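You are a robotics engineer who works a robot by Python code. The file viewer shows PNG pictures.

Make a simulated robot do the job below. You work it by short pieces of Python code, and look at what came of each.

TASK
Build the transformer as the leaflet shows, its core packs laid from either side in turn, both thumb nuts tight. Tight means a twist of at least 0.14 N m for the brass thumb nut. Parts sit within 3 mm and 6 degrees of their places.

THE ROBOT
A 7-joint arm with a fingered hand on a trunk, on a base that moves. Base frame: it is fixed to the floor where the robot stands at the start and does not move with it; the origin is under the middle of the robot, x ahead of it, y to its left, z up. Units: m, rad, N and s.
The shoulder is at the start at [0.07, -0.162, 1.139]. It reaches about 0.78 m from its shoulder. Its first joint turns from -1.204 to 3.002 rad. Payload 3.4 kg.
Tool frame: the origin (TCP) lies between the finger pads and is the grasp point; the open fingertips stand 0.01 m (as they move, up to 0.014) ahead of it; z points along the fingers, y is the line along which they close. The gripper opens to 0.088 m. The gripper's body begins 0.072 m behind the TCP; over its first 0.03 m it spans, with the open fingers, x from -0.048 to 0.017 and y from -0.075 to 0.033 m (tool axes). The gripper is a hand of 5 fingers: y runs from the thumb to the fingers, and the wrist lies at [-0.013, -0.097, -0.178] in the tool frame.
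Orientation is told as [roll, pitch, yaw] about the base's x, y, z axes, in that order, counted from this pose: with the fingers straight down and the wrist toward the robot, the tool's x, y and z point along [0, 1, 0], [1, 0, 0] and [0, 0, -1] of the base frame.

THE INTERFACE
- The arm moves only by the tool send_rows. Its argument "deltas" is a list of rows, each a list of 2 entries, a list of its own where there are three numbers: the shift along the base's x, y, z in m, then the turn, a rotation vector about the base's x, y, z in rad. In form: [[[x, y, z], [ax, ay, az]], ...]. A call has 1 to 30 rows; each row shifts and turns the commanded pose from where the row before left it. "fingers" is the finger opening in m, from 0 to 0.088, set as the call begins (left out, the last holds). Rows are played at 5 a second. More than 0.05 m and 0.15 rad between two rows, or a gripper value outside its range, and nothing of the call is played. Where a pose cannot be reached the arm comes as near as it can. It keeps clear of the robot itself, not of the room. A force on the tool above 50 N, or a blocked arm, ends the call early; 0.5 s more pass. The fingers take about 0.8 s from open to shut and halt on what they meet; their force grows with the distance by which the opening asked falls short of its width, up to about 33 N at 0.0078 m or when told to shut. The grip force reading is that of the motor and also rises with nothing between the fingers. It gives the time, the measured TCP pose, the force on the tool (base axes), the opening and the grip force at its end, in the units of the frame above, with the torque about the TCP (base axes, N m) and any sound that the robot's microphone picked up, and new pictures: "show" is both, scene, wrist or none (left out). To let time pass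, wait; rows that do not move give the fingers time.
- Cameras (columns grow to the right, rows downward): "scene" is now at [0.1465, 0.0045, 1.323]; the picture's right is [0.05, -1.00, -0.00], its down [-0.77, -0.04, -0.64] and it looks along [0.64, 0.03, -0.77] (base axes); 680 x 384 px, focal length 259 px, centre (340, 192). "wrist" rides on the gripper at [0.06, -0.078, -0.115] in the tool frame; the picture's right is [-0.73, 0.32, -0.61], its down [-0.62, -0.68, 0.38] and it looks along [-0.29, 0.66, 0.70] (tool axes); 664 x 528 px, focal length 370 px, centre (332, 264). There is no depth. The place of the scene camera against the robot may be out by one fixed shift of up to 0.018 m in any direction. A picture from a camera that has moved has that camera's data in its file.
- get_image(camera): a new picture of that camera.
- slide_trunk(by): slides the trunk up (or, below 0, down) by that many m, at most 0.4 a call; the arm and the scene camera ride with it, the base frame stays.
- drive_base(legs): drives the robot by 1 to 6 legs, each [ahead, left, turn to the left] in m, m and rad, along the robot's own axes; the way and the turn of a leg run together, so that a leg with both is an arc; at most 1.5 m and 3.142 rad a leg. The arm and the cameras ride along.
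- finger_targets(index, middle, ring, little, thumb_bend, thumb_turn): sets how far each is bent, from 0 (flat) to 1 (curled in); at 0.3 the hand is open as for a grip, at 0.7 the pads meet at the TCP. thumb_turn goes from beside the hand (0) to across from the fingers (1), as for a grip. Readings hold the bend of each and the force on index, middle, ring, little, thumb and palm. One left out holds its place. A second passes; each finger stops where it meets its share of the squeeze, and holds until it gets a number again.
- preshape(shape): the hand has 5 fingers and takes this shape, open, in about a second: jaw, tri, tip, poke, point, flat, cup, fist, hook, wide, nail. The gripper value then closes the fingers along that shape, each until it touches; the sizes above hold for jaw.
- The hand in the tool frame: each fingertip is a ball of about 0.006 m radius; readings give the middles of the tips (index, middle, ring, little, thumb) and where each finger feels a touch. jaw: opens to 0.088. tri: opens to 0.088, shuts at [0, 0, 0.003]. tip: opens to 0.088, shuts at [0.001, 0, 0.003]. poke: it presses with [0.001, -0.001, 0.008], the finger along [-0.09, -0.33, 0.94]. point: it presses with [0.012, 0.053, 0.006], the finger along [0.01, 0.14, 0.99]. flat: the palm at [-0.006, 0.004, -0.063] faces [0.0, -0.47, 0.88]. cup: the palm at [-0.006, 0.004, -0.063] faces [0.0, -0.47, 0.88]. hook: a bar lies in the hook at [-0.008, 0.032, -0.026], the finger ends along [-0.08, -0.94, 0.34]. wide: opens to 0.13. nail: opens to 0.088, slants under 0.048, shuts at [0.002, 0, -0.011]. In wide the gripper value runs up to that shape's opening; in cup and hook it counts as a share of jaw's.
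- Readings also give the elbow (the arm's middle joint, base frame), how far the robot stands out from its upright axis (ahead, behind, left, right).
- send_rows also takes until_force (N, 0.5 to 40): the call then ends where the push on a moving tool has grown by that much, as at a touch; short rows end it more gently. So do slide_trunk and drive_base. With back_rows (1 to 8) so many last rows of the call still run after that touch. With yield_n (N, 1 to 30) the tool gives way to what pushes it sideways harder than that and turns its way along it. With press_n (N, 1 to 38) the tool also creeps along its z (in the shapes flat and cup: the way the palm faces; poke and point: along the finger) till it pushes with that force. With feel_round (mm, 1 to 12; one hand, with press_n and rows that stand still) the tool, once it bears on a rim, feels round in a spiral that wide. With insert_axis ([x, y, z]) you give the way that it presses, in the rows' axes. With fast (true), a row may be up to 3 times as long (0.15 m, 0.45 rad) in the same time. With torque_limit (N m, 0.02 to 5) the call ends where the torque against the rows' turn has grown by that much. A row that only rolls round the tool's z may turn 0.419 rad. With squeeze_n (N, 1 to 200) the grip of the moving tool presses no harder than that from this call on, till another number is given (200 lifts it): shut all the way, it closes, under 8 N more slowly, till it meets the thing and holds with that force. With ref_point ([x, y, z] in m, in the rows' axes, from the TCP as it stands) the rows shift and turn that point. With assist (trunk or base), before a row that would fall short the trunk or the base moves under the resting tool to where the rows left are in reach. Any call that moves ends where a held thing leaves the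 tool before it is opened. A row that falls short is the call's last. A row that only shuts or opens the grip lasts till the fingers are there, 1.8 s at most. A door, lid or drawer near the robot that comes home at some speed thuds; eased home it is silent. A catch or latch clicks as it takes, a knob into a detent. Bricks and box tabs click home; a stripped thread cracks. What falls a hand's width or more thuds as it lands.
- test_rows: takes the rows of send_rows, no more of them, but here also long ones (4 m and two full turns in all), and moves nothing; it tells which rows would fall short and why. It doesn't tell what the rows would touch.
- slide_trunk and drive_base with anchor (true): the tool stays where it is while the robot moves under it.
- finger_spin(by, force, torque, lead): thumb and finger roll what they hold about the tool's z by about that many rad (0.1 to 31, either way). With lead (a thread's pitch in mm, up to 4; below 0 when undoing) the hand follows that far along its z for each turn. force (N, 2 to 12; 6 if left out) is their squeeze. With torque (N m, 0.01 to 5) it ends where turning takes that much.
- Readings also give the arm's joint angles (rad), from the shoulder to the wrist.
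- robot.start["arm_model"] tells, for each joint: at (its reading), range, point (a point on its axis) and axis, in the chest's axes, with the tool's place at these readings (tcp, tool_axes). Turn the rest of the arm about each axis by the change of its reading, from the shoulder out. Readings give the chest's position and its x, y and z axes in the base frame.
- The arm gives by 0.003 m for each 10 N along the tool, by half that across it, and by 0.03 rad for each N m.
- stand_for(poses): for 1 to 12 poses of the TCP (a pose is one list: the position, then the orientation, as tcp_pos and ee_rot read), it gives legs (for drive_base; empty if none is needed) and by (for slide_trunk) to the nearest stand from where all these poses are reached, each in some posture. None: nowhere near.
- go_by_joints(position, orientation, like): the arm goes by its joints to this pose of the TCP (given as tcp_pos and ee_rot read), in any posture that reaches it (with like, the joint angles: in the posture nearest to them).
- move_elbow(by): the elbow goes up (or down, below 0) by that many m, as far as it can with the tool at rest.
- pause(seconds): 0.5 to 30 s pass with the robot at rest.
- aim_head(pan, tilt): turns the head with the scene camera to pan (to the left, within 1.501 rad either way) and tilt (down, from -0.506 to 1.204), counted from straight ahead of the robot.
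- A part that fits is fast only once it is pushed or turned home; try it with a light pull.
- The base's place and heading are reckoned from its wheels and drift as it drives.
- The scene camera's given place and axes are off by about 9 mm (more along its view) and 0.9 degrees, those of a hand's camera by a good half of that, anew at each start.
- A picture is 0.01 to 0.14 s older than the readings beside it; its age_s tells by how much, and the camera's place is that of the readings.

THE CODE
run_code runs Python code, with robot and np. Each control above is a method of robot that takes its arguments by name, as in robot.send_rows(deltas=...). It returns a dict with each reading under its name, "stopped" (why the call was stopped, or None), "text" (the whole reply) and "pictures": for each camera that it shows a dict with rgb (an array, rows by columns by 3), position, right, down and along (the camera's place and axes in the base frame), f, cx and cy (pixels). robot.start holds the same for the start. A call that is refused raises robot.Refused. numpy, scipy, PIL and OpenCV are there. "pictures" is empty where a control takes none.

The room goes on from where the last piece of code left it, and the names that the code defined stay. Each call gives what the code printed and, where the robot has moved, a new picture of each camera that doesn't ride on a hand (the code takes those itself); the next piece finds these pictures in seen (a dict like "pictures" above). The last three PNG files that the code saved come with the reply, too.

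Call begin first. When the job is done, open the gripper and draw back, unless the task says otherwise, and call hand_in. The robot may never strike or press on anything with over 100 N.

Request:
begin()

```text
The code runs in /workdir/runs/start0.
time: 0.0
tcp_pos: [0.2724, 0.1935, 1.1908]
ee_rot: [0.001, 0.0, 0.001]
wrist_force: [0.3, 0.0, 0.4]
moment: [0.0, -0.03, 0.0]
grip_width: 0.0877
grasp_force: 0.1
shape: jaw
bend: [0.3, 0.3, 0.3, 0.3, 0.3, 0.97]
finger forces: [0.1, 0.0, 0.0, 0.0, 0.0, 0.0]
fingertips: [[0.0052, 0.0492, 0.0019], [-0.0093, 0.049, 0.0032], [-0.0241, 0.0504, 0.0], [-0.0356, 0.0475, -0.0161], [0.0004, -0.0491, 0.0009]]
joint angles: [2.74, -0.183, -1.593, 1.67, -1.066, 1.41, -1.337]
elbow: [0.1849, -0.0779, 1.414]
trunk travel left (down, up): [-0.625, 0.315]
robot x, y, heading: [0.0018, -0.0034, 0.001]
stands out: [0.336, 0.261, 0.272, 0.261]
chest position: [0.0008, -0.0002, 1.1382]
chest axes: [[1.0, 0.0, -0.0001], [0.0, 1.0, 0.0002], [0.0001, -0.0002, 1.0]]
head pan, tilt: [0.049, 0.876]
at 0 s; pictures: scene
```

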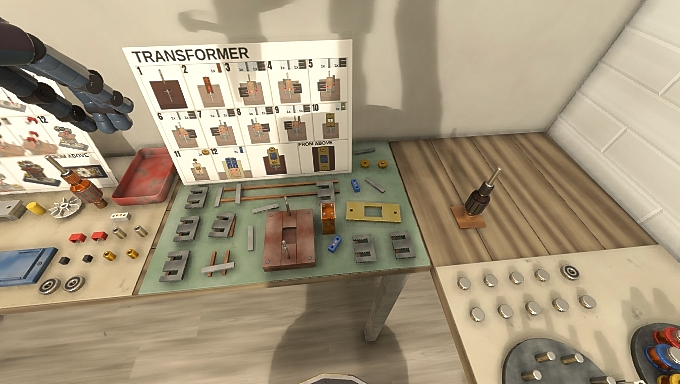

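```python
import numpy as np, cv2, os, time
from PIL import Image
print(os.getcwd())
for k,v in robot.start.items():
    if k not in('pictures',): print(k, v)
p=robot.start['pictures']['scene']
print({k:v for k,v in p.items() if k!='rgb'})
def save(name,rgb,scale=1,crop=None):
    im=Image.fromarray(rgb)
    if crop: im=im.crop(crop)
    if scale!=1: im=im.resize((int(im.width*scale),int(im.height*scale)),Image.LANCZOS)
    im.save(name)
save('a.png',p['rgb'],4,(110,30,440,300))
r=robot.get_image(camera='wrist')
w=r['pictures']['wrist']
print({k:v for k,v in w.items() if k!='rgb'})
save('w.png',w['rgb'])
```

```text
/workdir/runs/start0
stopped None
text time: 0.0
tcp_pos: [0.2724, 0.1935, 1.1908]
ee_rot: [0.001, 0.0, 0.001]
wrist_force: [0.3, 0.0, 0.4]
moment: [0.0, -0.03, 0.0]
grip_width: 0.0877
grasp_force: 0.1
shape: jaw
bend: [0.3, 0.3, 0.3, 0.3, 0.3, 0.97]
finger forces: [0.1, 0.0, 0.0, 0.0, 0.0, 0.0]
fingertips: [[0.0052, 0.0492, 0.0019], [-0.0093, 0.049, 0.0032], [-0.0241, 0.0504, 0.0], [-0.0356, 0.0475, -0.0161], [0.0004, -0.0491, 0.0009]]
joint angles: [2.74, -0.183, -1.593, 1.67, -1.066, 1.41, -1.337]
elbow: [0.1849, -0.0779, 1.414]
trunk travel left (down, up): [-0.625, 0.315]
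robot x, y, heading: [0.0018, -0.0034, 0.001]
stands out: [0.336, 0.261, 0.272, 0.261]
chest position: [0.0008, -0.0002, 1.1382]
chest axes: [[1.0, 0.0, -0.0001], [0.0, 1.0, 0.0002], [0.0001, -0.0002, 1.0]]
head pan, tilt: [0.049, 0.876]
time 0.0
tcp_pos [0.2724, 0.1935, 1.1908]
ee_rot [0.001, 0.0, 0.001]
wrist_force [0.3, 0.0, 0.4]
moment [0.0, -0.03, 0.0]
grip_width 0.0877
grasp_force 0.1
shape jaw
bend [0.3, 0.3, 0.3, 0.3, 0.3, 0.97]
finger forces [0.1, 0.0, 0.0, 0.0, 0.0, 0.0]
fingertips [[0.0052, 0.0492, 0.0019], [-0.0093, 0.049, 0.0032], [-0.0241, 0.0504, 0.0], [-0.0356, 0.0475, -0.0161], [0.0004, -0.0491, 0.0009]]
joint angles [2.74, -0.183, -1.593, 1.67, -1.066, 1.41, -1.337]
elbow [0.1849, -0.0779, 1.414]
trunk travel left (down, up) [-0.625, 0.315]
robot x, y, heading [0.0018, -0.0034, 0.001]
stands out [0.336, 0.261, 0.272, 0.261]
chest position [0.0008, -0.0002, 1.1382]
chest axes [[1.0, 0.0, -0.0001], [0.0, 1.0, 0.0002], [0.0001, -0.0002, 1.0]]
head pan, tilt [0.049, 0.876]
arm_model {'at': [2.73982, -0.18291, -1.59383, 1.66976, -1.06552, 1.41005, -1.3364], 'range': [[-1.15192, 2.96706], [-0.40143, 2.56563], [-2.56563, 2.56563], [0.03491, 2.51327], [-2.86234, 2.86234], [-1.41372, 1.41372], [-3.00197, 3.00197]], 'point': [[0.0699, -0.0949, 0.0], [0.0699, -0.1614, 0.0], [0.1056, -0.1446, 0.0839], [0.1873, -0.0772, 0.2746], [0.1907, 0.011, 0.2777], [0.1752, 0.1815, 0.2306], [0.2083, 0.1815, 0.1867]], 'axis': [[0.0, -1.0, 0.0002], [0.9204, -0.0001, -0.3909], [0.3844, 0.182, 0.905], [-0.9218, 0.0227, 0.387], [-0.0876, 0.9602, -0.2651], [-0.7766, -0.2325, -0.5856], [0.6018, 0.0012, -0.7986]], 'slides': [False, False, False, False, False, False, False], 'tcp': [0.272, 0.1943, 0.0528], 'tool_axes': [[-0.0009, 1.0, 0.0008], [1.0, 0.0009, 0.0], [0.0, 0.0008, -1.0]]}
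{'position': array([0.1465, 0.0045, 1.323 ]), 'right': array([ 4.920e-02, -9.988e-01, -2.000e-04]), 'down': array([-0.7676, -0.0377, -0.6398]), 'along': array([ 0.639 ,  0.0316, -0.7686]), 'f': 258.9, 'cx': 340.0, 'cy': 192.0, 'age_s': 0.033}
{'position': array([0.1936, 0.2532, 1.3072]), 'right': array([ 0.3225, -0.7262,  0.6071]), 'down': array([-0.6818, -0.6231, -0.3832]), 'along': array([ 0.6566, -0.2903, -0.6962]), 'f': 369.5, 'cx': 332.0, 'cy': 264.0, 'age_s': 0.044}
at 0 s; pictures: a.png, w.png
```

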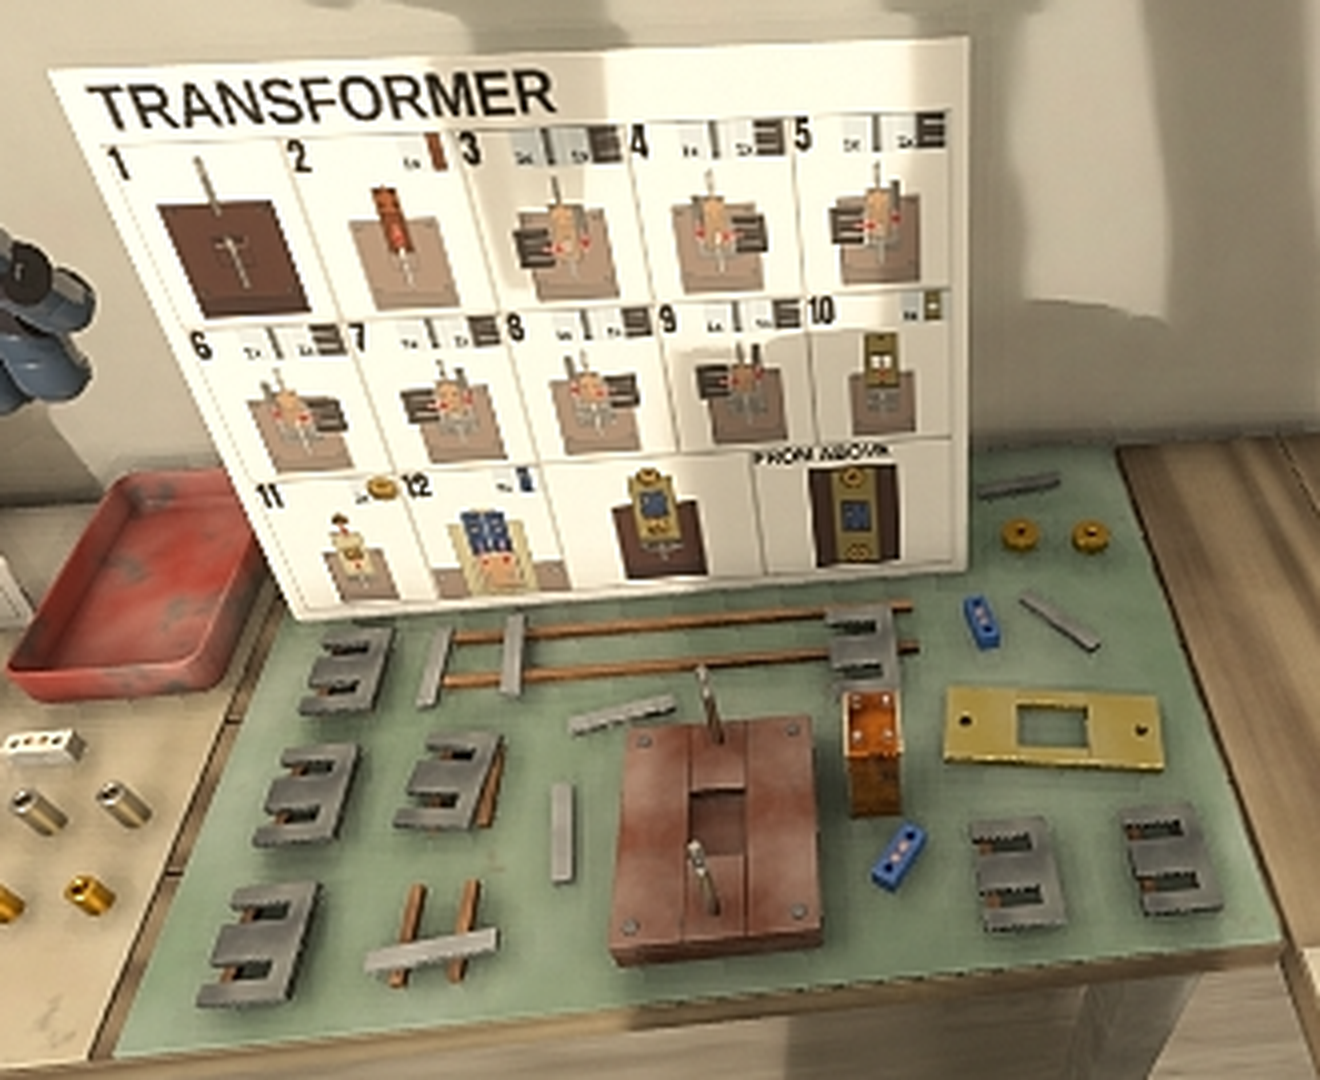

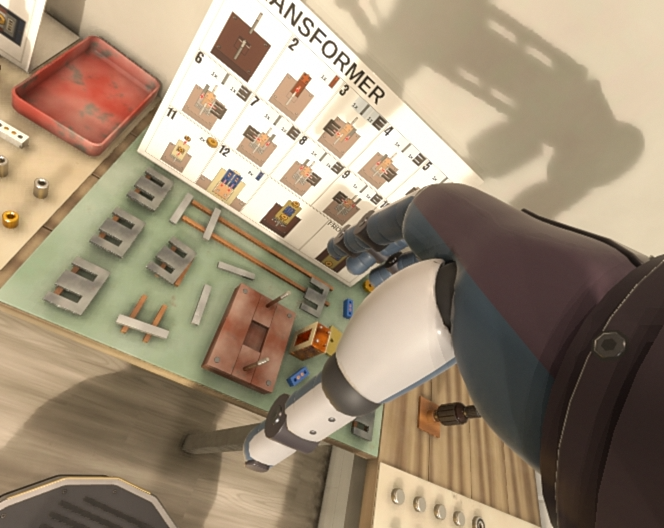

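```python
from scipy.spatial.transform import Rotation as Rot
np.set_printoptions(precision=4,suppress=True,linewidth=150)
def ray(c,u,v):
    d=np.array(c['along'])+np.array(c['right'])*(u-c['cx'])/c['f']+np.array(c['down'])*(v-c['cy'])/c['f']
    return np.array(c['position']),d/np.linalg.norm(d)
def onz(c,u,v,z):
    o,d=ray(c,u,v); return o+d*(z-o[2])/d[2]
def proj(c,P):
    q=np.array(P)-c['position']; z=q@c['along']
    return np.stack([c['cx']+c['f']*(q@c['right'])/z, c['cy']+c['f']*(q@c['down'])/z],-1)
def tri(obs):
    A=np.zeros((3,3));b=np.zeros(3)
    for c,u,v in obs:
        o,d=ray(c,u,v);M=np.eye(3)-np.outer(d,d);A+=M;b+=M@o
    P=np.linalg.solve(A,b)
    return P,[np.round(proj(c,P)-[u,v],1).tolist() for c,u,v in obs]
S0=p;W0=w
print(tri([(p,110+698/4,30+848/4),(w,268,360)]))
print(tri([(p,110+702/4,30+668/4),(w,289,293)]))
print('leaflet bl',tri([(p,110+297/4,30+620/4),(w,138,152)]))
print('mat corner',tri([(p,110+115/4,30+1055/4),(w,1,300)]))
for n,(u,v) in dict(tl=(50,70),tr=(968,38),bl=(297,620),br=(968,572),matfl=(115,1055),matfr=(1275,940),matbr=(1115,450)).items():
    print(n,onz(p,110+u/4,30+v/4,0.85))
```

```text
(array([0.3712, 0.1132, 0.9169]), [[0.6, -3.1], [-3.2, 3.7]])
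(array([0.467 , 0.1296, 0.9185]), [[0.2, -1.0], [-1.1, 1.1]])
leaflet bl (array([0.5319, 0.3903, 0.8663]), [[0.1, -0.7], [-1.0, 0.9]])
mat corner (array([0.2875, 0.3557, 0.872 ]), [[2.5, -5.2], [-9.2, 6.8]])
tl [1.3264 1.0299 0.85  ]
tr [1.4667 0.0136 0.85  ]
bl [0.5433 0.4034 0.85  ]
br [ 0.6037 -0.0033  0.85  ]
matfl [0.2852 0.3724 0.85  ]
matfr [ 0.3655 -0.1557  0.85  ]
matbr [ 0.7283 -0.1047  0.85  ]
at 0 s; pictures: none, as the robot has not moved
```

```python
print('2',tri([(p,110+297/4,30+160/4),(w,290,47)]))
print('5',tri([(p,110+803/4,30+135/4),(w,425,160)]))
print('R',tri([(p,110+540/4,30+92/4),(w,375,93)]))
print('11',tri([(p,110+268/4,30+497/4),(w,171,115)]))
R0=np.array([[0,1,0],[1,0,0],[0,0,-1.]]).T
def Rof(e): return Rot.from_euler('xyz',e).as_matrix()@R0
def eof(R): return Rot.from_matrix(R@R0.T).as_euler('xyz')
class St: pass
st=St(); st.r=robot.start
def upd(r):
    st.r=r; return r
def pos(): return np.array(st.r['tcp_pos'])
def rot(): return Rof(st.r['ee_rot'])
def brief(r=None):
    r=r or st.r
    print('t',r['time'],'p',r['tcp_pos'],'e',r['ee_rot'],'F',r['wrist_force'],'M',r['moment'],'w',r['grip_width'],'g',r['grasp_force'],'ff',r.get('finger forces'),'stop',r['stopped'])
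def rows_to(P,R=None,step=0.04,astep=0.12,P0=None,Ra=None):
    P0=pos() if P0 is None else P0; Ra=rot() if Ra is None else Ra
    d=np.array(P)-P0
    rv=np.zeros(3) if R is None else Rot.from_matrix(R@Ra.T).as_rotvec()
    n=int(max(1,np.ceil(np.linalg.norm(d)/step),np.ceil(np.linalg.norm(rv)/astep)))
    return [[(d/n).tolist(),(rv/n).tolist()] for i in range(n)]
def move(P,R=None,step=0.04,astep=0.12,quiet=False,**kw):
    rows=rows_to(P,R,step,astep)
    while rows:
        r=upd(robot.send_rows(deltas=rows[:30],**kw)); rows=rows[30:]
        if r['stopped']: break
    if not quiet: brief()
    return r
def test(P,R=None):
    rows=rows_to(P,R,0.1,0.3)
    print(robot.test_rows(deltas=rows)['text'])
def wpic():
    r=robot.get_image(camera='wrist'); return r['pictures']['wrist']
def spic():
    r=robot.get_image(camera='scene'); return r['pictures']['scene']
Rt=rot(); 
camP=Rt.T@(w['position']-pos()); camR=Rt.T@np.array([w['right'],w['down'],w['along']]).T
print(camP,camR)
print(robot.get_image(camera='wrist').keys())
```

```text
2 (array([0.6092, 0.3167, 1.0939]), [[0.4, 3.5], [3.9, -4.2]])
5 (array([0.6946, 0.093 , 1.0756]), [[-0.0, 1.5], [1.5, -1.4]])
R (array([0.659 , 0.2132, 1.1064]), [[0.2, 3.1], [3.3, -3.2]])
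11 (array([0.5503, 0.3782, 0.944 ]), [[-0.0, 0.1], [0.1, -0.1]])
[ 0.0599 -0.0787 -0.1163] [[-0.7259 -0.6228 -0.2917]
 [ 0.3218 -0.6824  0.6563]
 [-0.6078  0.3826  0.6959]]
dict_keys(['stopped', 'text', 'taken', 'pictures'])
at 0 s; pictures: none, as the robot has not moved
```

```python
def tcp_for_cam(C,R): return np.array(C)-R@camP
R=Rof([0,-0.4,0.15])
P=tcp_for_cam([0.40,0.30,1.19],R); print(P)
test(P,R)
```

```text
[0.5255 0.2584 1.1135]
would fall short: row 2 (row 2: the arm would meet the robot's body; short by 0.051 m and 0.087 rad; another posture of the arm reaches the last pose; with assist the robot looks for a place from which the rows are in reach)
fingertips at the last pose, as now bent (base frame): [[0.57, 0.271, 1.131], [0.573, 0.257, 1.131], [0.574, 0.243, 1.134], [0.568, 0.229, 1.148], [0.48, 0.252, 1.094]]
at 0 s; pictures: scene
```

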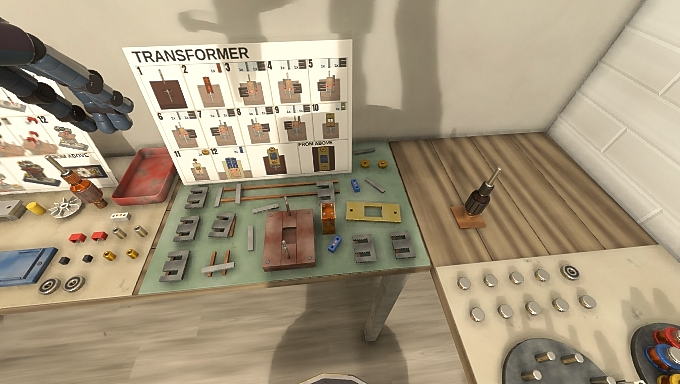

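```python
AM=robot.start['arm_model']
q0=np.array(AM['at']);QR=np.array(AM['range']);JP=np.array(AM['point']);JA=np.array(AM['axis']);JA/=np.linalg.norm(JA,axis=1)[:,None]
TA=np.array(AM['tool_axes']).T; TP=np.array(AM['tcp'])
def rv(a,t):
    K=np.array([[0,-a[2],a[1]],[a[2],0,-a[0]],[-a[1],a[0],0]]);return np.eye(3)+np.sin(t)*K+(1-np.cos(t))*K@K
def fk(q,full=False):
    R=np.eye(3);t=np.zeros(3);ps=[];ax=[]
    for i in range(7):
        ps.append(R@JP[i]+t);ax.append(R@JA[i])
        Ri=rv(JA[i],q[i]-q0[i]); t=t+R@(JP[i]-Ri@JP[i]); R=R@Ri
    if full: return R@TP+t,R@TA,np.array(ps),np.array(ax)
    return R@TP+t,R@TA
def ik(P,R,q,n=80):
    q=q.copy()
    for it in range(n):
        p_,R_,ps,ax=fk(q,True)
        e=np.r_[P-p_,0.3*Rot.from_matrix(R@R_.T).as_rotvec()]
        if np.linalg.norm(e)<3e-4: return q,True
        J=np.r_[np.cross(ax,p_-ps).T,0.3*ax.T]
        dq=J.T@np.linalg.solve(J@J.T+1e-4*np.eye(6),e)
        at=((q<=QR[:,0]+1e-6)&(dq<0))|((q>=QR[:,1]-1e-6)&(dq>0))
        if at.any():
            J[:,at]=0; dq=J.T@np.linalg.solve(J@J.T+1e-4*np.eye(6),e)
        m=np.abs(dq).max()
        if m>0.4:dq*=0.4/m
        q=np.clip(q+dq,QR[:,0],QR[:,1])
    return q,False
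print(fk(np.zeros(7),True))
rng=np.random.default_rng(0)
def best(P,R,n=12):
    b=None
    for k in range(n):
        q,ok=ik(np.array(P),R,rng.uniform(QR[:,0],QR[:,1])*0.8,50)
        if ok:
            m=np.minimum(q-QR[:,0],QR[:,1]-q).min()
            if b is None or m>b[0]: b=(m,q)
    return b
for dz in(-0.27,-0.37,-0.47):
  for (x,y) in((0.42,-0.1),(0.5,-0.1),(0.35,0.15),(0.5,0.15),(0.4,-0.35),(0.65,-0.3)):
    print(dz,x,y,[ (lambda b: None if b is None else round(b[0],2))(best([x,y,dz],Rof([0,0,yaw]),8)) for yaw in(-1.57,-0.8,0,0.8,1.57,2.3)])
```

```text
(array([ 0.0403, -0.1491, -0.7704]), array([[-0.0001,  0.7987, -0.6018],
       [ 1.    , -0.0001, -0.0002],
       [-0.0002, -0.6018, -0.7987]]), array([[ 0.0699, -0.0949,  0.    ],
       [ 0.0699, -0.1614,  0.    ],
       [ 0.0698, -0.1615, -0.0927],
       [ 0.0984, -0.1616, -0.309 ],
       [ 0.0698, -0.1617, -0.3925],
       [ 0.0699, -0.1617, -0.5701],
       [ 0.07  , -0.1617, -0.6251]]), array([[ 0.    , -1.    ,  0.0002],
       [-1.    , -0.    , -0.0002],
       [ 0.0001, -0.0003, -1.    ],
       [-0.    , -1.    ,  0.0002],
       [ 0.0002, -0.0002, -1.    ],
       [ 0.0001, -1.    ,  0.0002],
       [ 0.0001, -0.0002, -1.    ]]))
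-0.27 0.42 -0.1 [None, np.float64(0.06), np.float64(0.09), np.float64(0.0), np.float64(0.0), np.float64(0.3)]
-0.27 0.5 -0.1 [np.float64(0.0), np.float64(0.16), np.float64(0.2), np.float64(0.61), np.float64(0.06), np.float64(0.01)]
-0.27 0.35 0.15 [None, None, np.float64(0.0), np.float64(0.37), np.float64(0.19), np.float64(0.11)]
-0.27 0.5 0.15 [None, None, np.float64(0.21), np.float64(0.49), np.float64(0.46), np.float64(0.0)]
-0.27 0.4 -0.35 [np.float64(0.18), np.float64(0.01), np.float64(0.35), np.float64(0.67), np.float64(0.22), np.float64(0.04)]
-0.27 0.65 -0.3 [None, np.float64(0.19), np.float64(0.2), np.float64(0.26), None, None]
-0.37 0.42 -0.1 [np.float64(0.01), np.float64(0.04), np.float64(0.07), np.float64(0.34), np.float64(0.43), np.float64(0.4)]
-0.37 0.5 -0.1 [np.float64(0.0), np.float64(0.04), np.float64(0.0), np.float64(0.44), np.float64(0.65), np.float64(0.0)]
-0.37 0.35 0.15 [None, None, np.float64(0.0), np.float64(0.35), np.float64(0.3), np.float64(0.45)]
-0.37 0.5 0.15 [None, None, np.float64(0.06), np.float64(0.39), np.float64(0.41), None]
-0.37 0.4 -0.35 [np.float64(0.03), np.float64(0.02), np.float64(0.54), np.float64(0.84), np.float64(0.2), np.float64(0.05)]
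-0.37 0.65 -0.3 [None, np.float64(0.5), np.float64(0.63), None, None, None]
-0.47 0.42 -0.1 [None, np.float64(0.09), np.float64(0.26), np.float64(0.44), np.float64(0.73), np.float64(0.19)]
-0.47 0.5 -0.1 [np.float64(0.0), np.float64(0.12), np.float64(0.35), np.float64(0.47), np.float64(0.18), None]
-0.47 0.35 0.15 [None, None, np.float64(0.0), np.float64(0.4), np.float64(0.31), np.float64(0.39)]
-0.47 0.5 0.15 [None, None, np.float64(0.07), np.float64(0.01), np.float64(0.12), None]
-0.47 0.4 -0.35 [np.float64(0.12), np.float64(0.33), np.float64(0.25), np.float64(1.0), np.float64(0.06), np.float64(0.09)]
-0.47 0.65 -0.3 [None, None, None, None, None, None]
at 0 s; pictures: none, as the robot has not moved
```

```python
r=upd(robot.aim_head(pan=1.3,tilt=0.9)); save('l.png',r['pictures']['scene']['rgb'],1.5)
r=upd(robot.aim_head(pan=-1.2,tilt=0.9)); save('r.png',r['pictures']['scene']['rgb'],1.5)
r=upd(robot.aim_head(pan=0,tilt=1.1))
```

```text
at 6 s; pictures: scene, l.png, r.png
```

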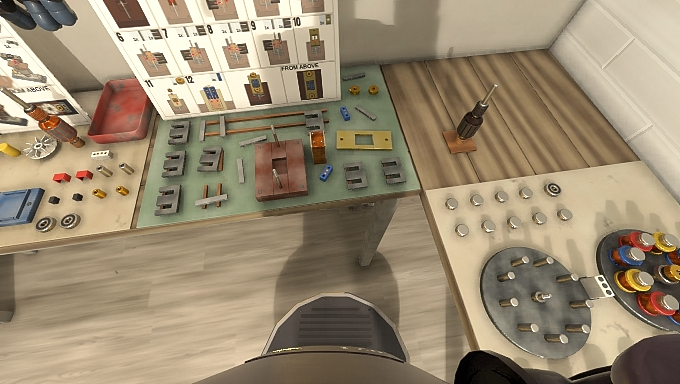

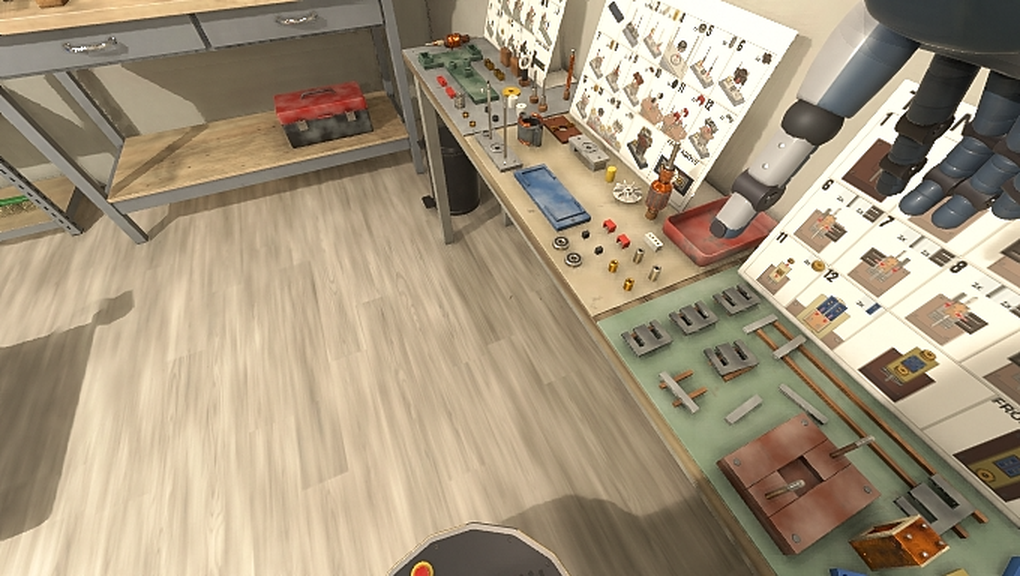

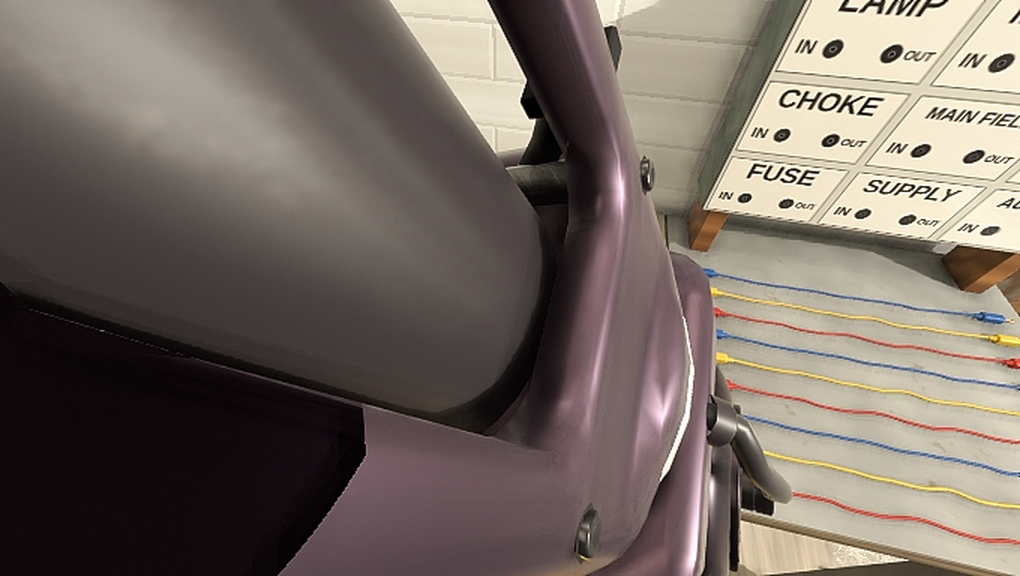

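```python
r=upd(robot.drive_base(legs=[[-0.06,0.12,0],[0,0.17,0],[0,0,0.15]])); print(r['text'])
r=upd(robot.aim_head(pan=-0.5,tilt=0.85))
```

```text
time: 9.6
tcp_pos: [0.1801, 0.5216, 1.1922]
ee_rot: [0.001, -0.001, 0.147]
wrist_force: [0.2, 1.0, 0.3]
moment: [0.01, -0.02, -0.04]
grip_width: 0.0877
grasp_force: 0.0
shape: jaw
bend: [0.3, 0.3, 0.3, 0.3, 0.3, 0.97]
finger forces: [0.0, 0.0, 0.0, 0.0, 0.1, 0.0]
fingertips: [[0.0052, 0.0492, 0.0019], [-0.0093, 0.049, 0.0032], [-0.0241, 0.0504, 0.0], [-0.0356, 0.0475, -0.0161], [0.0004, -0.0491, 0.0009]]
joint angles: [2.74, -0.183, -1.593, 1.67, -1.066, 1.41, -1.337]
elbow: [0.1341, 0.2403, 1.4134]
trunk travel left (down, up): [-0.625, 0.315]
robot x, y, heading: [-0.0593, 0.2892, 0.14]
stands out: [0.336, 0.261, 0.272, 0.261]
chest position: [-0.0603, 0.2893, 1.138]
chest axes: [[0.9894, 0.1451, -0.0001], [-0.1451, 0.9894, 0.0001], [0.0001, 0.0, 1.0]]
head pan, tilt: [0.0, 1.1]
at 11 s; pictures: scene
```

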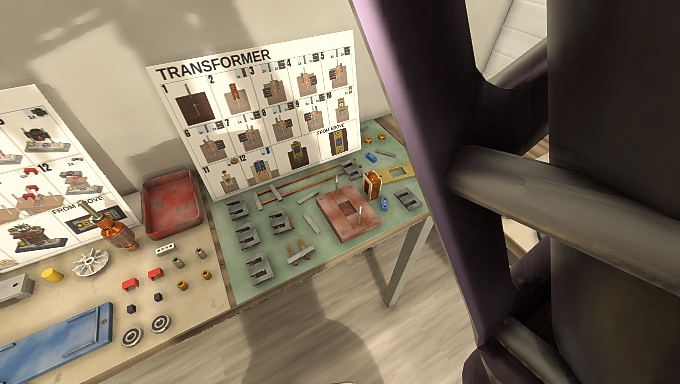

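```python
def chest():
    return np.array(st.r['chest position']),np.array(st.r['chest axes']).T
def to_chest(P,R):
    c,A=chest(); return A.T@(np.array(P)-c),A.T@R
def postures(P,R,dz=0,n=40):
    Pc,Rc=to_chest(np.array(P)-[0,0,dz],R); out=[]
    for k in range(n):
        q,ok=ik(Pc,Rc,rng.uniform(QR[:,0],QR[:,1])*0.8,60)
        if ok:
            m=np.minimum(q-QR[:,0],QR[:,1]-q).min(); out.append((m,q,fk(q,True)[2][3]))
    out.sort(key=lambda a:-a[0]); return out
for P,e in (([0.42,0.12,0.9],[0,0,0.15]),([0.42,0.12,0.9],[0,0,1.72]),([0.40,0.2,1.12],[0,-0.4,0.15])):
    print(P,e)
    for o in postures(P,Rof(e),0.05)[:24:3]: print(round(o[0],2),o[1],o[2])
```

```text
[0.42, 0.12, 0.9] [0, 0, 0.15]
0.33 [ 1.1434  1.2379 -1.5035  2.1791  0.6574 -1.0563  1.1803] [ 0.1869 -0.4442 -0.0512]
0.19 [-0.9575  2.3758  0.2064  2.1793  0.3028 -0.652   2.1244] [ 0.2714 -0.3712  0.1079]
0.09 [ 0.3804  1.0283 -0.5359  2.1792  0.6392 -1.3196  0.8116] [ 0.1565 -0.4186 -0.1504]
0.07 [ 0.3531  1.0026 -0.4921  2.1788  0.6339 -1.3394  0.7836] [ 0.1548 -0.4147 -0.1578]
0.06 [ 0.3297  0.9775 -0.4526  2.1788  0.628  -1.3586  0.7568] [ 0.1534 -0.4107 -0.1648]
0.04 [ 1.9245 -0.3569  2.4628  2.1796 -0.6549 -1.0389 -2.229 ] [ 0.3551 -0.0703  0.0816]
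0.01 [ 1.9855  1.0571 -2.5514  2.179   0.5467 -0.8058  1.6257] [ 0.231  -0.4227  0.0451]
0.0 [-0.9263  2.5633  0.0525  2.1788  0.0868 -0.6092  2.4886] [ 0.2945 -0.3289  0.1333]
[0.42, 0.12, 0.9] [0, 0, 1.72]
0.39 [ 1.4482  1.1032 -1.7839  1.5768  2.183  -1.0251 -1.3785] [ 0.232  -0.4247 -0.026 ]
0.11 [ 1.8767  0.9676 -2.4523  1.5763 -0.5368  0.8224  1.4903] [ 0.2578 -0.4056  0.0363]
0.08 [-1.0709  2.4633  0.1713  1.5761  0.154   0.7498  0.9727] [ 0.2972 -0.3514  0.0923]
0.02 [-1.0584  2.5428  0.0709  1.5773 -2.8123 -0.7712 -2.3008] [ 0.3073 -0.3338  0.1011]
0.01 [ 1.9309  0.9255 -2.5579  1.5774  2.7092 -0.7927 -1.7266] [ 0.2639 -0.3988  0.0477]
0.0 [ 0.7519  0.9885 -0.7489  1.5765  1.7562 -1.4137 -1.2057] [ 0.2122 -0.4089 -0.1216]
0.0 [1.935  0.0435 2.5656 1.577  1.2386 1.2594 0.286 ] [ 0.3662 -0.1904  0.0874]
0.0 [-1.1519  2.279   0.453   1.5787  2.8623 -0.7621 -1.8402] [ 0.2726 -0.3879  0.0624]
[0.4, 0.2, 1.12] [0, -0.4, 0.15]
at 11 s; pictures: none, as the robot has not moved
```

```python
for dz in (0.12,0.2):
  for P,e in (([0.42,0.12,0.9],[0,0,0.15]),([0.42,0.12,0.9],[0,0,1.72]),([0.52,0.26,1.11],[0,-0.4,0.15]),([0.52,0.05,1.11],[0,-0.4,0.15]),([0.35,0.3,0.88],[0,0,0.15]),([0.65,-0.05,0.88],[0,0,0.15])):
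    print(dz,P,e)
    for o in postures(P,Rof(e),dz,25)[:2]: print('   ',round(o[0],2),o[1],o[2])
```

```text
0.12 [0.42, 0.12, 0.9] [0, 0, 0.15]
    0.45 [ 0.8582  1.1579 -1.3897  2.0467  0.4663 -0.9623  1.2104] [ 0.1864 -0.4332 -0.0939]
    0.39 [ 0.5828  1.1144 -1.0426  2.0464  0.4834 -1.0276  1.0591] [ 0.1689 -0.428  -0.1241]
0.12 [0.42, 0.12, 0.9] [0, 0, 1.72]
    0.5 [ 1.2958  1.0248 -1.8073  1.4479  2.2217 -0.9173 -1.5277] [ 0.2452 -0.4111 -0.0564]
    0.48 [ 1.2725  1.0275 -1.7713  1.4478  2.201  -0.9289 -1.5169] [ 0.2437 -0.4115 -0.0593]
0.12 [0.52, 0.26, 1.11] [0, -0.4, 0.15]
    0.22 [ 2.0971  0.622  -2.3466  2.0634  0.511  -1.0119  1.9578] [ 0.3073 -0.3249  0.1148]
    0.16 [ 1.5746  0.8075 -1.6563  2.0627  0.4919 -1.2578  1.4732] [ 0.304  -0.3651 -0.0015]
0.12 [0.52, 0.05, 1.11] [0, -0.4, 0.15]
    0.51 [ 0.687   1.2956 -0.6134  2.0074  0.7562 -0.8958  0.7725] [ 0.1511 -0.4543 -0.0622]
    0.51 [ 0.6863  1.2953 -0.6123  2.0074  0.7563 -0.8962  0.772 ] [ 0.1511 -0.4543 -0.0623]
0.12 [0.35, 0.3, 0.88] [0, 0, 0.15]
    0.06 [ 1.3618  0.5048 -2.1534  2.1307  0.3624 -1.3531  2.0257] [ 0.3424 -0.2901 -0.0738]
    0.04 [ 1.3062  0.534  -2.0846  2.1305  0.3493 -1.3757  1.9635] [ 0.3351 -0.2974 -0.0863]
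0.12 [0.65, -0.05, 0.88] [0, 0, 0.15]
0.2 [0.42, 0.12, 0.9] [0, 0, 0.15]
    0.61 [ 0.7578  1.042  -1.4754  1.8272  0.2703 -0.8081  1.3297] [ 0.1958 -0.4139 -0.129 ]
    0.59 [ 0.6539  1.033  -1.3359  1.827   0.2875 -0.8253  1.2477] [ 0.1859 -0.4126 -0.1404]
0.2 [0.42, 0.12, 0.9] [0, 0, 1.72]
    0.54 [ 1.2346  0.8626 -2.0272  1.2075 -0.628   0.7902  1.3026] [ 0.2738 -0.3795 -0.0845]
    0.42 [ 0.8833  0.8935 -1.3832  1.2081 -1.1132  0.9933  1.5221] [ 0.2397 -0.3847 -0.1325]
0.2 [0.52, 0.26, 1.11] [0, -0.4, 0.15]
    0.21 [ 1.3456  0.7872 -1.6539  1.9998  0.258  -1.2037  1.5355] [ 0.3015 -0.3603 -0.0554]
    0.21 [ 1.3367  0.7878 -1.6424  2.0001  0.2571 -1.2057  1.5278] [ 0.301  -0.3604 -0.0572]
0.2 [0.52, 0.05, 1.11] [0, -0.4, 0.15]
    0.57 [ 0.9027  1.3338 -1.1595  1.9452  0.4292 -0.6581  1.1251] [ 0.1537 -0.4556 -0.0516]
    0.57 [ 1.3466  1.3497 -1.6779  1.9452  0.3455 -0.6137  1.3071] [ 0.1622 -0.4567 -0.0241]
0.2 [0.35, 0.3, 0.88] [0, 0, 0.15]
    0.26 [-0.1418 -0.1387 -0.2303  1.8873 -0.2832 -1.1401  0.1853] [ 0.0542 -0.1124 -0.306 ]
    0.25 [-0.1185 -0.0543 -0.3062  1.8872 -0.2675 -1.1677  0.292 ] [ 0.0605 -0.1362 -0.3091]
0.2 [0.65, -0.05, 0.88] [0, 0, 0.15]
at 11 s; pictures: none, as the robot has not moved
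```

```python
r=upd(robot.slide_trunk(by=0.14)); brief()
o=postures([0.42,0.02,1.15],Rof([0,-0.2,0.15]),0,25)
for a in o[:4]: print(a)
r=upd(robot.go_by_joints(position=[0.42,0.02,1.15],orientation=[0,-0.2,0.15],like=[0.9,1.35,-1.2,2.1,0.5,-0.85,1.2])); print(r['text'])
save('w.png',wpic()['rgb'])
```

```text
t 13.1 p [0.1812, 0.5198, 1.3311] e [0.001, -0.001, 0.147] F [0.6, 0.1, 0.1] M [0.01, 0.01, 0.0] w 0.0877 g 0.1 ff [0.0, 0.1, 0.1, 0.1, 0.0, 0.0] stop None
(np.float64(0.2723711205199417), array([ 0.1705,  1.9528, -0.3409,  2.2409,  1.0274, -0.5847,  1.036 ]), array([ 0.0783, -0.4516,  0.1095]))
(np.float64(0.27234608721949405), array([ 1.3481,  1.6528, -1.2587,  2.2409,  1.1049, -0.9494,  0.7497]), array([ 0.0734, -0.4716,  0.0082]))
(np.float64(0.27226614898169865), array([ 1.8609,  1.6499, -1.742 ,  2.241 ,  1.1046, -0.9916,  0.724 ]), array([ 0.0747, -0.4716, -0.0036]))
(np.float64(0.2721684094749701), array([ 1.9257,  1.6509, -1.8031,  2.2411,  1.1044, -0.997 ,  0.7209]), array([ 0.0748, -0.4716, -0.0051]))
time: 17.9
tcp_pos: [0.4203, 0.0205, 1.1502]
ee_rot: [0.002, -0.195, 0.15]
wrist_force: [0.6, 0.5, 0.9]
moment: [0.04, -0.01, 0.03]
grip_width: 0.0878
grasp_force: 0.0
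shape: jaw
bend: [0.3, 0.3, 0.3, 0.3, 0.3, 0.97]
finger forces: [0.0, 0.0, 0.0, 0.0, 0.0, 0.1]
fingertips: [[0.0052, 0.0492, 0.0019], [-0.0093, 0.049, 0.0032], [-0.0241, 0.0504, 0.0], [-0.0356, 0.0475, -0.0161], [0.0004, -0.0491, 0.0009]]
joint angles: [0.75, 1.682, -0.723, 2.248, 1.08, -0.885, 0.813]
elbow: [0.0817, -0.1665, 1.3104]
trunk travel left (down, up): [-0.765, 0.175]
robot x, y, heading: [-0.0593, 0.2893, 0.14]
stands out: [0.496, 0.261, 0.261, 0.541]
chest position: [-0.0594, 0.2865, 1.2844]
chest axes: [[0.9894, 0.1449, 0.0], [-0.1449, 0.9894, 0.0024], [0.0003, -0.0023, 1.0]]
head pan, tilt: [-0.497, 0.852]
at 18 s; pictures: scene, w.png
```

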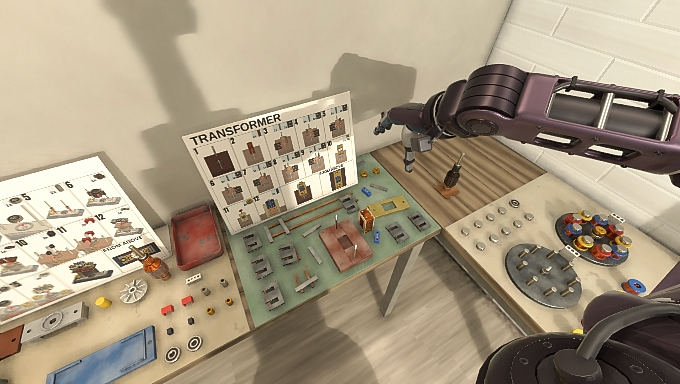

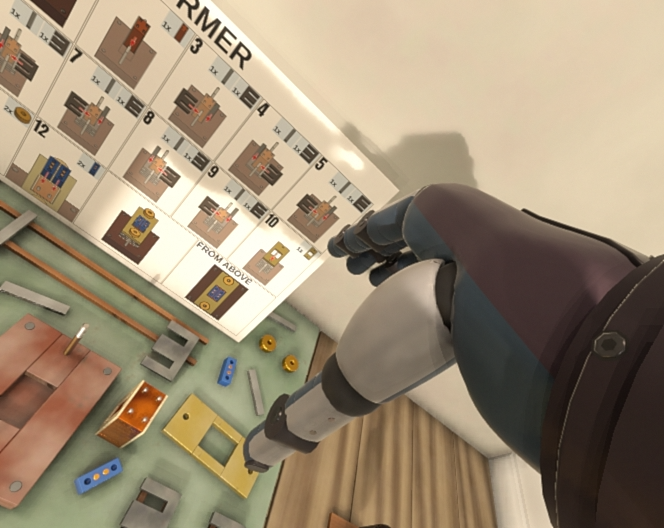

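```python
W1=wpic(); S1=seen['scene']
print('br',tri([(S0,110+968/4,30+572/4),(W1,240,343),(S1,358,183)]))
print('tr',tri([(S0,110+968/4,30+38/4),(W1,398,190),(S1,350,91)]))
print('tl',tri([(S0,110+50/4,30+70/4),(S1,181,136)]))
print('bl',tri([(S0,110+297/4,30+620/4),(W0,138,152),(S1,230,235)]))
```

```text
br (array([ 0.6321, -0.0078,  0.8245]), [[1.5, -0.9], [-4.6, -0.5], [0.2, -0.4]])
tr (array([0.6972, 0.0056, 1.1215]), [[1.3, 2.4], [3.6, -6.0], [-0.1, 1.2]])
tl (array([0.6303, 0.424 , 1.1303]), [[0.1, -0.7], [0.0, 0.6]])
bl (array([0.5512, 0.4078, 0.8441]), [[0.8, -0.9], [-6.6, -5.3], [3.5, -0.1]])
at 18 s; pictures: none, as the robot has not moved
```

```python
A0=0.155
def T2B(s,t,z): return np.array([s*np.cos(A0)-t*np.sin(A0),s*np.sin(A0)+t*np.cos(A0),z])
def B2T(P): return np.array([P[0]*np.cos(A0)+P[1]*np.sin(A0),-P[0]*np.sin(A0)+P[1]*np.cos(A0),P[2]])
upd(robot.preshape(shape='fist'))
LBL=T2B(0.612,0.318,0.838);LU=T2B(0,-1,0);LV=T2B(0.076,0,0.29);LV/=np.linalg.norm(LV)
def rect(c,O,U,V,u0,u1,v0,v1,res):
    us=np.arange(u0,u1,res);vs=np.arange(v1,v0,-res)
    P=O+us[None,:,None]*U+vs[:,None,None]*V
    uv=proj(c,P).astype(np.float32)
    bad=((P-c['position'])@c['along'])<0.01
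    uv[bad]=-100
    return cv2.remap(c['rgb'],uv[...,0],uv[...,1],cv2.INTER_CUBIC)
R=Rof([0,-0.5,A0+0.1])
LP=[]
for t in (0.0,0.11,0.22):
    P=tcp_for_cam(T2B(0.48,t,1.13),R)
    move(P,R); c=wpic(); LP.append(c)
    save('L%d.png'%len(LP),rect(c,LBL,LU,LV,0.318-t-0.14,0.318-t+0.12,0.04,0.31,0.00025))
```

```text
t 21.4 p [0.6095, 0.0484, 1.0653] e [0.004, -0.5, 0.254] F [0.1, 0.6, 0.0] M [0.04, -0.03, -0.06] w 0.0807 g 0.1 ff [0.0, 0.0, 0.1, 0.0, 0.0, 0.0] stop None
t 22.9 p [0.5938, 0.1554, 1.0653] e [0.004, -0.5, 0.252] F [-0.4, 0.0, -0.2] M [-0.02, 0.04, 0.0] w 0.0807 g 0.1 ff [0.0, 0.1, 0.0, 0.0, 0.0, 0.0] stop None
t 24.0 p [0.5769, 0.2646, 1.0678] e [-0.001, -0.505, 0.254] F [0.0, 0.1, -0.6] M [-0.02, -0.01, 0.02] w 0.0807 g 0.1 ff [0.0, 0.0, 0.0, 0.0, 0.0, 0.1] stop None
at 24 s; pictures: scene, L1.png, L2.png, L3.png
```

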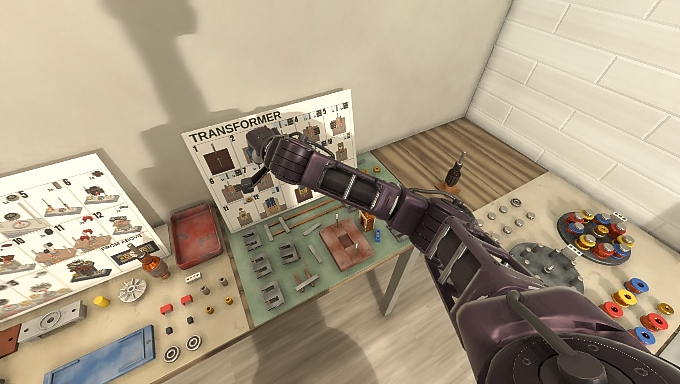

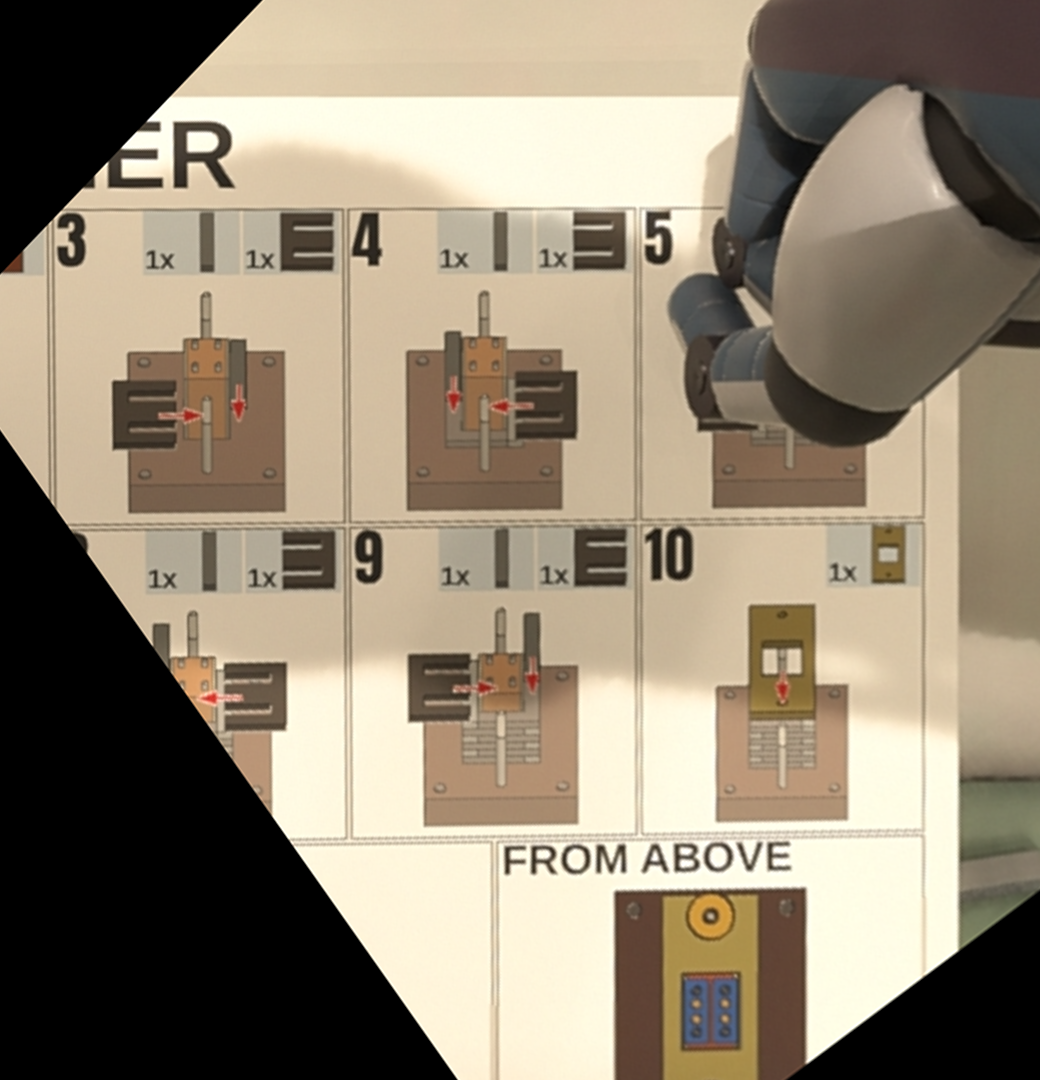

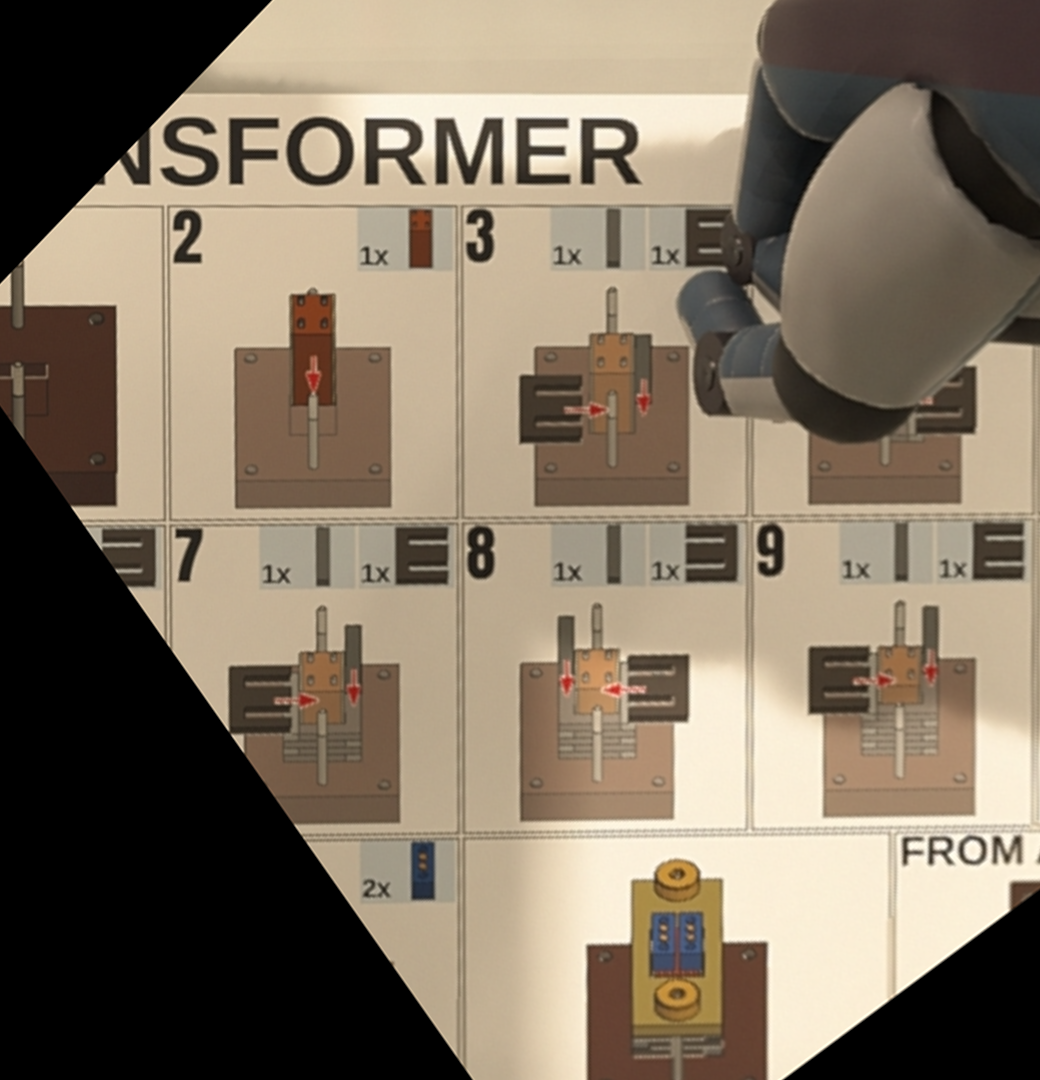

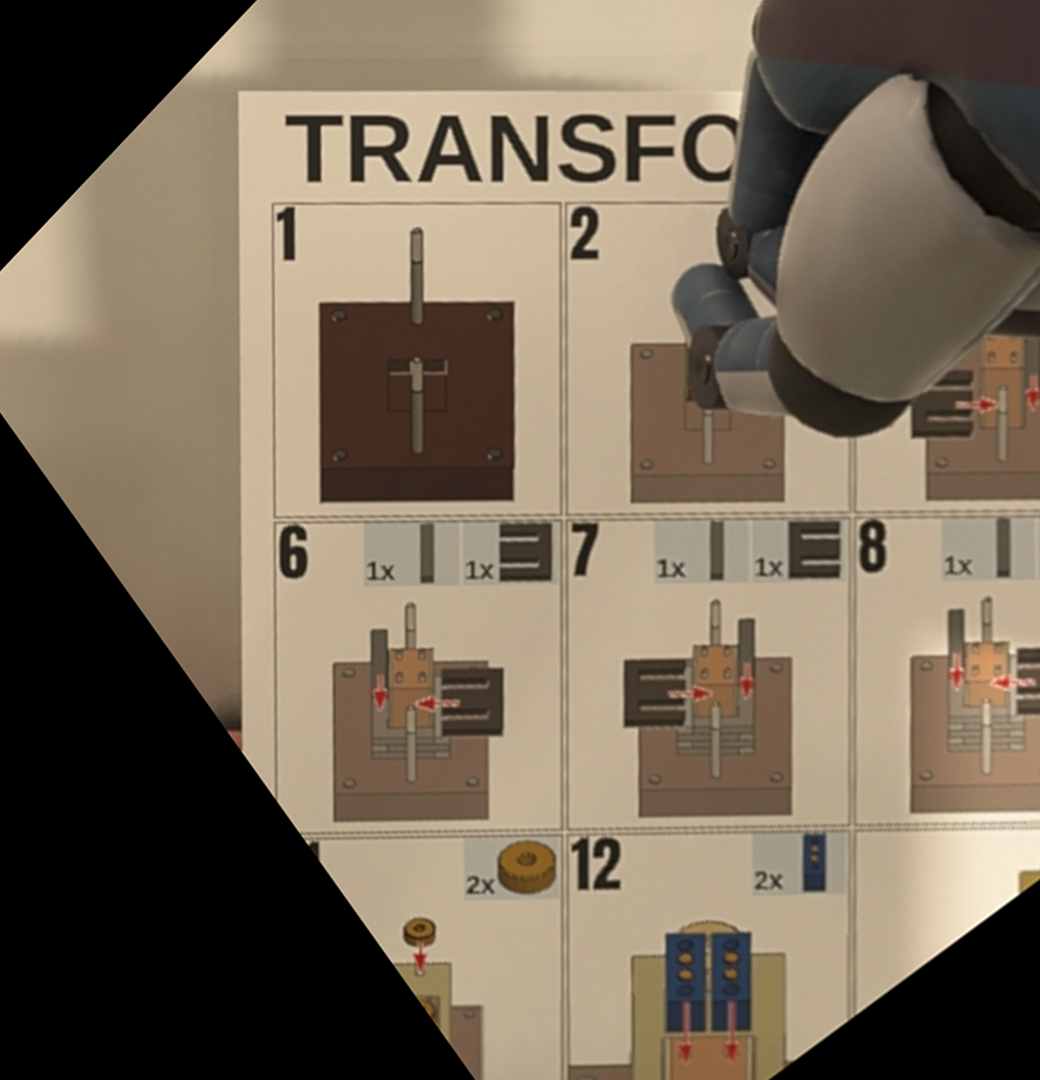

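```python
R=Rof([0,-0.4,A0+0.1])
for t,z in ((0.21,1.05),(0.08,1.05),(-0.06,1.09)):
    P=tcp_for_cam(T2B(0.465,t,z),R)
    move(P,R); c=wpic(); LP.append(c)
    save('L%d.png'%len(LP),rect(c,LBL,LU,LV,0.318-t-0.14,0.318-t+0.12,-0.01,0.26,0.00025))
```

```text
t 25.7 p [0.5555, 0.2502, 0.9719] e [-0.002, -0.403, 0.252] F [0.2, 0.0, -0.5] M [0.01, -0.01, -0.02] w 0.0807 g 0.1 ff [0.0, 0.0, 0.1, 0.0, 0.1, 0.0] stop None
t 27.2 p [0.5764, 0.1236, 0.974] e [-0.008, -0.395, 0.264] F [0.1, 0.3, 0.1] M [0.02, -0.02, 0.01] w 0.0807 g 0.0 ff [0.0, 0.0, 0.0, 0.0, 0.0, 0.0] stop None
t 28.4 p [0.5975, -0.0166, 1.0127] e [0.002, -0.4, 0.253] F [-0.1, 0.0, 0.2] M [0.01, 0.0, 0.02] w 0.0807 g 0.0 ff [0.1, 0.1, 0.0, 0.0, 0.1, 0.0] stop None
at 28 s; pictures: scene, L4.png, L5.png, L6.png
```

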